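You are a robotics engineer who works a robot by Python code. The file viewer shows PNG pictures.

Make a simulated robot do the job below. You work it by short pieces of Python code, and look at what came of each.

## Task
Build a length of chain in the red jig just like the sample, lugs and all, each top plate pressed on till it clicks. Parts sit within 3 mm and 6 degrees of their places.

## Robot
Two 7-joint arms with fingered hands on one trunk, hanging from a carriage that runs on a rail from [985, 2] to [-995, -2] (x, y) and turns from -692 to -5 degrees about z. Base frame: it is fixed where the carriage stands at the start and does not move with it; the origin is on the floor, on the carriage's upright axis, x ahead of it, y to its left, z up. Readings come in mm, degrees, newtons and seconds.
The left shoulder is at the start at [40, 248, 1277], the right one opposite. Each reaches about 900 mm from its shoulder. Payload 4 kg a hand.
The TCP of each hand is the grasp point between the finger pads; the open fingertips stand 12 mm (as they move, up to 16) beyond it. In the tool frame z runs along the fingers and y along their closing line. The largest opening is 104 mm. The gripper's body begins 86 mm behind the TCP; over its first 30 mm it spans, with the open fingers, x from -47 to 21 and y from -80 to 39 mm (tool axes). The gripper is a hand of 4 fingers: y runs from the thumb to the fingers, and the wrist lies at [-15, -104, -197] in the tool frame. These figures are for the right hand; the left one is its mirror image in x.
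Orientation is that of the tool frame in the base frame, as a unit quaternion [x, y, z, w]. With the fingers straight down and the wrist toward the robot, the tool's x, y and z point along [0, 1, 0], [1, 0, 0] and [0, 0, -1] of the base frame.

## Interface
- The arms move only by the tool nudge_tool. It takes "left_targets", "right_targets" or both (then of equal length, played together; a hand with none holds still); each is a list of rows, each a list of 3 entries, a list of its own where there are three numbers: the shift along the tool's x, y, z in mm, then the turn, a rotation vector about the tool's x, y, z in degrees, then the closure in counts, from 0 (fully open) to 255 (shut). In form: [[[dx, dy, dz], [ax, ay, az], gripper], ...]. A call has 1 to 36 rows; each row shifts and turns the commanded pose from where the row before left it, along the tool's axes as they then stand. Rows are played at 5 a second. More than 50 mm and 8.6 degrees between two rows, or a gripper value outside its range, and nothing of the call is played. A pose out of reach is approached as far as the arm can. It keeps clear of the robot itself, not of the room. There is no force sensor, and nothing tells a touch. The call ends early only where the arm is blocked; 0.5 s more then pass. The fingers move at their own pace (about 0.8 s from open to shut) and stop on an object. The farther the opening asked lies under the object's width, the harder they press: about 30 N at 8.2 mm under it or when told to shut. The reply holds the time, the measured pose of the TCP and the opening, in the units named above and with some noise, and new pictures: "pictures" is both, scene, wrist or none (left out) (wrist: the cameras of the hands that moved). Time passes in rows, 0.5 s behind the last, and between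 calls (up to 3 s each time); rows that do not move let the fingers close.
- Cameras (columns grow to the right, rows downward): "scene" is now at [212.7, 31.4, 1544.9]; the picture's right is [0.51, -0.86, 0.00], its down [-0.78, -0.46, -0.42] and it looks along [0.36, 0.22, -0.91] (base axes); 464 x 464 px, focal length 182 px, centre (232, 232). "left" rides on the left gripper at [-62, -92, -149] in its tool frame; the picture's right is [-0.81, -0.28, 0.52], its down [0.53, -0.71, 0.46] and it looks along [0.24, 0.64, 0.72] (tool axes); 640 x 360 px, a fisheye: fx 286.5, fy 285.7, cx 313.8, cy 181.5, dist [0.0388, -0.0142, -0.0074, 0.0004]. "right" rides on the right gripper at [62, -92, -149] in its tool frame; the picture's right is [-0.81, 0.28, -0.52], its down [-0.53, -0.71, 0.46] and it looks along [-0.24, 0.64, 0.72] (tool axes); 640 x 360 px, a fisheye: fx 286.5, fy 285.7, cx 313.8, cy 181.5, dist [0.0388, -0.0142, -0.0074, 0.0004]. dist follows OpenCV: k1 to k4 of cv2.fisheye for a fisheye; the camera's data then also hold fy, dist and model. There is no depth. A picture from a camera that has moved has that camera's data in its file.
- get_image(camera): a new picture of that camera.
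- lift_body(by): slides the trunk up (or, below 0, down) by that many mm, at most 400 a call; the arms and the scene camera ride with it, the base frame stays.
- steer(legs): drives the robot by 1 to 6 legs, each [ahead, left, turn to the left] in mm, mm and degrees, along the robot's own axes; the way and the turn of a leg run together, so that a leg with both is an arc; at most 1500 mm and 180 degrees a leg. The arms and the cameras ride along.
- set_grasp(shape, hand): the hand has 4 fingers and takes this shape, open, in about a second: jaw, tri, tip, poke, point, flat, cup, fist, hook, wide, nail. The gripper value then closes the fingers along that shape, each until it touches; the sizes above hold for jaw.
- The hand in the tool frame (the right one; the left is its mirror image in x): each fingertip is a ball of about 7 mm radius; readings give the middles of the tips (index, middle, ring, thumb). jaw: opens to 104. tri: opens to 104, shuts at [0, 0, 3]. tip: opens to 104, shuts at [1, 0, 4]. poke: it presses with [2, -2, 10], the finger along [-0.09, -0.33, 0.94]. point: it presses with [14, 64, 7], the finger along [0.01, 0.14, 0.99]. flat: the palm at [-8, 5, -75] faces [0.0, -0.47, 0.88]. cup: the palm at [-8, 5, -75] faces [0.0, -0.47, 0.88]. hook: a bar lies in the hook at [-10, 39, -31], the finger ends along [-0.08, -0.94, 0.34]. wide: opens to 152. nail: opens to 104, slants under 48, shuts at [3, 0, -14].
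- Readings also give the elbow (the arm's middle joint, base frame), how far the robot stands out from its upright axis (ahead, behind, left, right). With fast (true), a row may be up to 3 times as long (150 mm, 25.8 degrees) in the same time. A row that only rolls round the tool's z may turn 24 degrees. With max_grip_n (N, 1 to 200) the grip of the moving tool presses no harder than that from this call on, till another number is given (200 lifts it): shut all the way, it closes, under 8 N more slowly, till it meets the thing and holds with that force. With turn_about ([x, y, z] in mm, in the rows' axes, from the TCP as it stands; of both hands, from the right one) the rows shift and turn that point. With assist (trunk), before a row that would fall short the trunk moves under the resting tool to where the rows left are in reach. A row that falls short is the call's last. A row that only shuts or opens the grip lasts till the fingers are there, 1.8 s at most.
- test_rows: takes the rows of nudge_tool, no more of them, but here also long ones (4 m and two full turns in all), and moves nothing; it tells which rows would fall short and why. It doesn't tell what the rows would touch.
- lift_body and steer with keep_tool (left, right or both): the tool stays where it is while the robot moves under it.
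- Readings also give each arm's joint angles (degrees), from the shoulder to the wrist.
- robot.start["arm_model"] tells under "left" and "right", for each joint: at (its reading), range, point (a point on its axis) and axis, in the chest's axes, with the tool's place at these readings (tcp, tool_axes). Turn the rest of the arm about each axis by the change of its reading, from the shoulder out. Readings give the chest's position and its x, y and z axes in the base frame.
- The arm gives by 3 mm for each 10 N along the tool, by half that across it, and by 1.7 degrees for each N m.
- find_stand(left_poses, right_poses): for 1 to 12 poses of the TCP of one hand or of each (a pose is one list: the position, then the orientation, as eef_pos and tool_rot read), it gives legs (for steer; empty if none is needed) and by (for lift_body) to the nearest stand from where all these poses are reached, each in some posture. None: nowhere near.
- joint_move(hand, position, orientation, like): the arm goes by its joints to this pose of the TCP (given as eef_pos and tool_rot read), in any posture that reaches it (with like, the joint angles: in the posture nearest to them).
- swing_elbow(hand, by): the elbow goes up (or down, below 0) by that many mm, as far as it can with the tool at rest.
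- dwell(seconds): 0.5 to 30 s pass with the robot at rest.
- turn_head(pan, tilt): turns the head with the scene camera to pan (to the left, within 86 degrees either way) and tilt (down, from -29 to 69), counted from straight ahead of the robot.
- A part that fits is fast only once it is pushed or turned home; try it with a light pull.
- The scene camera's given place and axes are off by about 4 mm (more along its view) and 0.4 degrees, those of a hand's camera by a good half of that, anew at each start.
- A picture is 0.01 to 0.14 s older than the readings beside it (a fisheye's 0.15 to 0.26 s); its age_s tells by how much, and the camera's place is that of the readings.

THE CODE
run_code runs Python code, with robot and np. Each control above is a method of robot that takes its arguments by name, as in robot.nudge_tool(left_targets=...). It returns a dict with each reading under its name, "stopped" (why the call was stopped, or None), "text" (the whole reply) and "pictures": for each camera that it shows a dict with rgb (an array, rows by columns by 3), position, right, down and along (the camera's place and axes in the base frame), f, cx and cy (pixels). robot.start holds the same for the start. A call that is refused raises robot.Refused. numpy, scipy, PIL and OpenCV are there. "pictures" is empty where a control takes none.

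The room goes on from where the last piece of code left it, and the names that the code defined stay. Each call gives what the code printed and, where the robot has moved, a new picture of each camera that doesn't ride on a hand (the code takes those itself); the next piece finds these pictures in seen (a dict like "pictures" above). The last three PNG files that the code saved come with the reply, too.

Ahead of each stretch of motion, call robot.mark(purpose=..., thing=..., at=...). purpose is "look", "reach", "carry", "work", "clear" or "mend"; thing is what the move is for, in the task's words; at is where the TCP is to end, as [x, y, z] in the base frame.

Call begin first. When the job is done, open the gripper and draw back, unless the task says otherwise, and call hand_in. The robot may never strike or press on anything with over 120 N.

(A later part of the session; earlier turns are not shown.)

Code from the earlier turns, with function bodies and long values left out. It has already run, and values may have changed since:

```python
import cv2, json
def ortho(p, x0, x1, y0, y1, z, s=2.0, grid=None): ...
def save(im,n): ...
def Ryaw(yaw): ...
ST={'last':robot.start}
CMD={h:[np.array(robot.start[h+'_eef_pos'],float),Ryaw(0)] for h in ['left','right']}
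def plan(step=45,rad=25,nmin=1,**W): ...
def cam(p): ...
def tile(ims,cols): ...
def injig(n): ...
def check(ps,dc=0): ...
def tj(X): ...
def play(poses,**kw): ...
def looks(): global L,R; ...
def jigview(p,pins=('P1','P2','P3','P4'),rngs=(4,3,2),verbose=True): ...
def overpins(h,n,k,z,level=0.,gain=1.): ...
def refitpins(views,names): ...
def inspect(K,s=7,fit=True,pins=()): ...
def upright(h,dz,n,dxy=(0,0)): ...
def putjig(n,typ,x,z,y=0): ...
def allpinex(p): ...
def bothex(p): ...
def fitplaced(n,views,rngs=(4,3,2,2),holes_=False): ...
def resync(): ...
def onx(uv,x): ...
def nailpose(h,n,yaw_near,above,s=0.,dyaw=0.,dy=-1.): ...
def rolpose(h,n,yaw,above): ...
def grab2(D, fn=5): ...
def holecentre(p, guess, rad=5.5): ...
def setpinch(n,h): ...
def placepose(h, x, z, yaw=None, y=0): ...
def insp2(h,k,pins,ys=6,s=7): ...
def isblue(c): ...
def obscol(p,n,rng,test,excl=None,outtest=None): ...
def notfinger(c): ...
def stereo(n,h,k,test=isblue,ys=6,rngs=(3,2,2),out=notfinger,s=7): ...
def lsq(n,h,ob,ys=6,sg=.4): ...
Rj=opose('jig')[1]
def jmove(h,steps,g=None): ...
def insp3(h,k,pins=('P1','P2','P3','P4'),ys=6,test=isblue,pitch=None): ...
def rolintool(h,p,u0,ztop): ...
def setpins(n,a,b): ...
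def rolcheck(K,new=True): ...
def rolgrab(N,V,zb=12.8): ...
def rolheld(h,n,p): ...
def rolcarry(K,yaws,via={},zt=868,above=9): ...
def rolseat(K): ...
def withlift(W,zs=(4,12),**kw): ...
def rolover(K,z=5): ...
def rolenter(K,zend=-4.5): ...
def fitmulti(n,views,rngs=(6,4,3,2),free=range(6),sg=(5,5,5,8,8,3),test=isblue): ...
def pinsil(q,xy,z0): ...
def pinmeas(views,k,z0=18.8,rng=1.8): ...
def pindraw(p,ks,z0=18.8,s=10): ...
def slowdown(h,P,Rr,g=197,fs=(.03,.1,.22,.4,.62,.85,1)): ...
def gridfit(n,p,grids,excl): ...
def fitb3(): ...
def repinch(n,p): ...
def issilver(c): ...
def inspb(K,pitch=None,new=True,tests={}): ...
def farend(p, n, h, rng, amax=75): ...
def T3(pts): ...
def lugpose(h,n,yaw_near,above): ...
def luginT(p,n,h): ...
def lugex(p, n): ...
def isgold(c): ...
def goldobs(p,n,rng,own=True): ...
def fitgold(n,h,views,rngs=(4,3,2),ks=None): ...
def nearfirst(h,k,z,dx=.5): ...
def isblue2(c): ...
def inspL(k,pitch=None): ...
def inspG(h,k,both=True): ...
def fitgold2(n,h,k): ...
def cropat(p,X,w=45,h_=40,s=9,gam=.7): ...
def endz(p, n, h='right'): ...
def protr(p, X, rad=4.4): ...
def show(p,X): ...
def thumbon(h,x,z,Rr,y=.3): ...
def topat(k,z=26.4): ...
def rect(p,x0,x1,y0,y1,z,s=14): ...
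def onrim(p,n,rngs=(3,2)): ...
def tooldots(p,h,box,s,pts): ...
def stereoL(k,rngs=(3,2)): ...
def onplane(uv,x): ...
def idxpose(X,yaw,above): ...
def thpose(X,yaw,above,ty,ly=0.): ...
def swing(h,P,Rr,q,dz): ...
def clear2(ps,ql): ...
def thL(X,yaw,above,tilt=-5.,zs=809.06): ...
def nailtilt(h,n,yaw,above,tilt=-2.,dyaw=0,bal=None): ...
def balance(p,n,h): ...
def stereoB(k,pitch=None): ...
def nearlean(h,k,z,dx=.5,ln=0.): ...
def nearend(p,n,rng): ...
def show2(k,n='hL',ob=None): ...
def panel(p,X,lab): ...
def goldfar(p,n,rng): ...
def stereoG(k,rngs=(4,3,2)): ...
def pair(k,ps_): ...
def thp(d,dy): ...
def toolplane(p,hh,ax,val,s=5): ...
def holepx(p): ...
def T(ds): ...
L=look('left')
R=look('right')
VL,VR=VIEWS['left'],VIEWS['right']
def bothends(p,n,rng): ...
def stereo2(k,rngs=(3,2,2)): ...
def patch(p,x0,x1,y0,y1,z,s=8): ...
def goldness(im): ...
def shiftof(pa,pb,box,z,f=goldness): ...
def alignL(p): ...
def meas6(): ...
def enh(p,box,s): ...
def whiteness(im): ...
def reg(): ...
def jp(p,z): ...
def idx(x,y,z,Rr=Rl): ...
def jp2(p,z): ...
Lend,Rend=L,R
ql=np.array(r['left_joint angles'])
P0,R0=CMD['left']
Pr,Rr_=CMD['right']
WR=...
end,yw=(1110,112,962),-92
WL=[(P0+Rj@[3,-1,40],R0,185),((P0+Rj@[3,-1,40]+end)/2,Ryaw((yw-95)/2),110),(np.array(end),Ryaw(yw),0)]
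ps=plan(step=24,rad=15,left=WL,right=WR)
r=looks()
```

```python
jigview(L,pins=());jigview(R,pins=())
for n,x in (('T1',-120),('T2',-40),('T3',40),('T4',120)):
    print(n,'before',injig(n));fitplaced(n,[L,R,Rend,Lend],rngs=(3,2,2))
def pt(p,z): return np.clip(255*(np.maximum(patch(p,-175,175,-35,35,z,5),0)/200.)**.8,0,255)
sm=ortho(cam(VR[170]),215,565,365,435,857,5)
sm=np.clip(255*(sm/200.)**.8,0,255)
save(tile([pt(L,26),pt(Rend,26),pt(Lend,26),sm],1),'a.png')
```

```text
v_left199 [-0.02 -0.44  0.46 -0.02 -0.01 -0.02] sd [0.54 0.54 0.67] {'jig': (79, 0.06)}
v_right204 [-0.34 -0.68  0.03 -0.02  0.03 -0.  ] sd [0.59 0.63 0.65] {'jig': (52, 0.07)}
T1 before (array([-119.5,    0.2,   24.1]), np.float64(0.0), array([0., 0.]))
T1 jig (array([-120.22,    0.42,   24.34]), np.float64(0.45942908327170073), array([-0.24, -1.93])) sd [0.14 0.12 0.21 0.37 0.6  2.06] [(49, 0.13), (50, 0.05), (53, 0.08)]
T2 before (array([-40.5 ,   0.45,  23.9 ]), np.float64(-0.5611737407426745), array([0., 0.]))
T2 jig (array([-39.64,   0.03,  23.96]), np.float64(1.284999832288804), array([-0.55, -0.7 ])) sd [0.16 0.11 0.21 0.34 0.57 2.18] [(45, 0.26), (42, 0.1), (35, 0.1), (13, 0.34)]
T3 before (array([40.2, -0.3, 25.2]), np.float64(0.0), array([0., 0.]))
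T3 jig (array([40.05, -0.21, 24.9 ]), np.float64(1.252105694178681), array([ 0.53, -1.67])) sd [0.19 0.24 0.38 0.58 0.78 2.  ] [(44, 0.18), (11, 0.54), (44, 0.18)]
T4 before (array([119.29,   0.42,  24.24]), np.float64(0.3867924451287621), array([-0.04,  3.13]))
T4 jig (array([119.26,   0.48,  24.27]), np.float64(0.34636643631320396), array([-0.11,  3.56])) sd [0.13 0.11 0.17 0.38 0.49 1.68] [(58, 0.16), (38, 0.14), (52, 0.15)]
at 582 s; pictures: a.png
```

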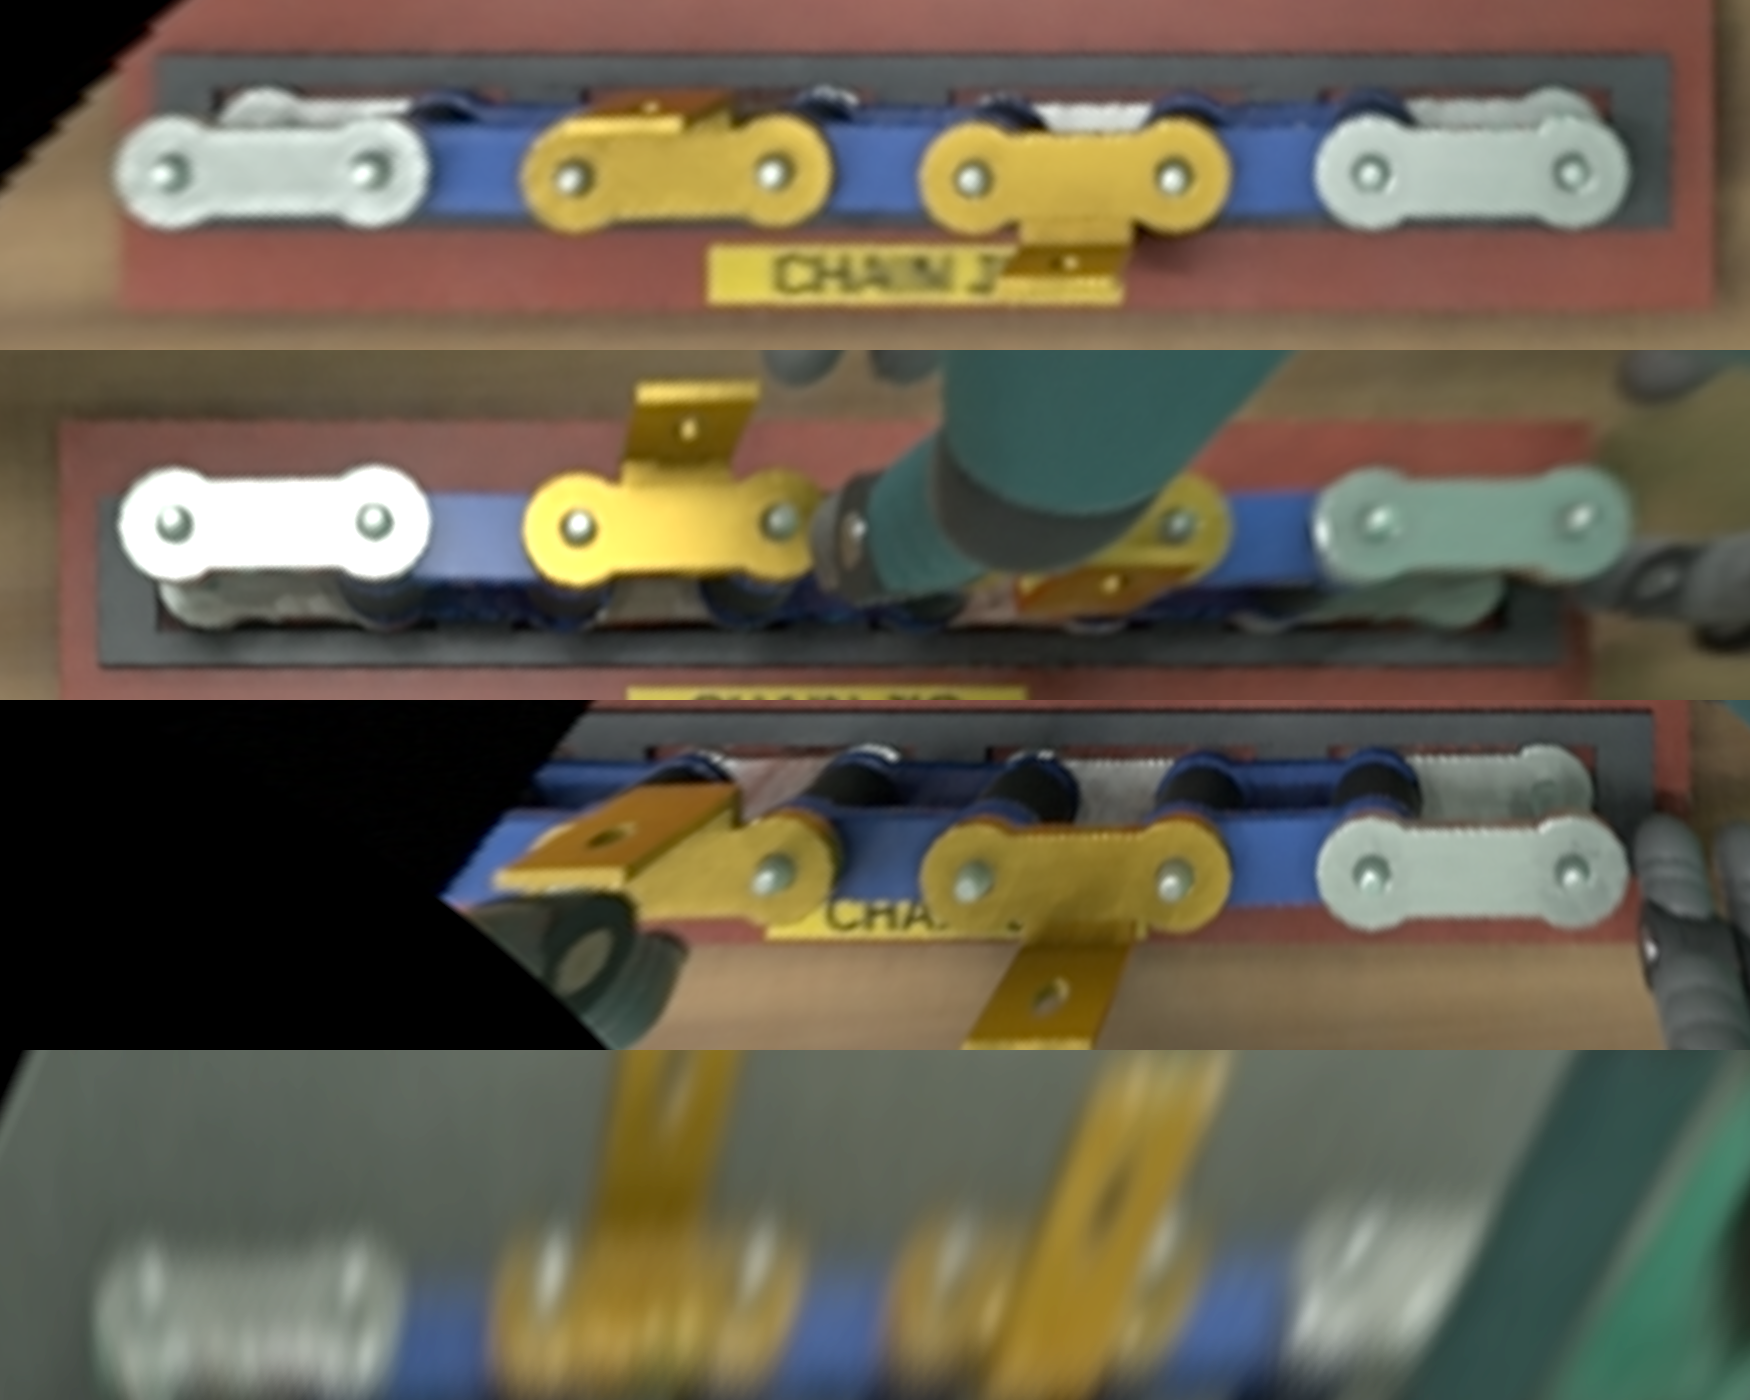

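Request:
hand_in()

```text
Handed in.
```

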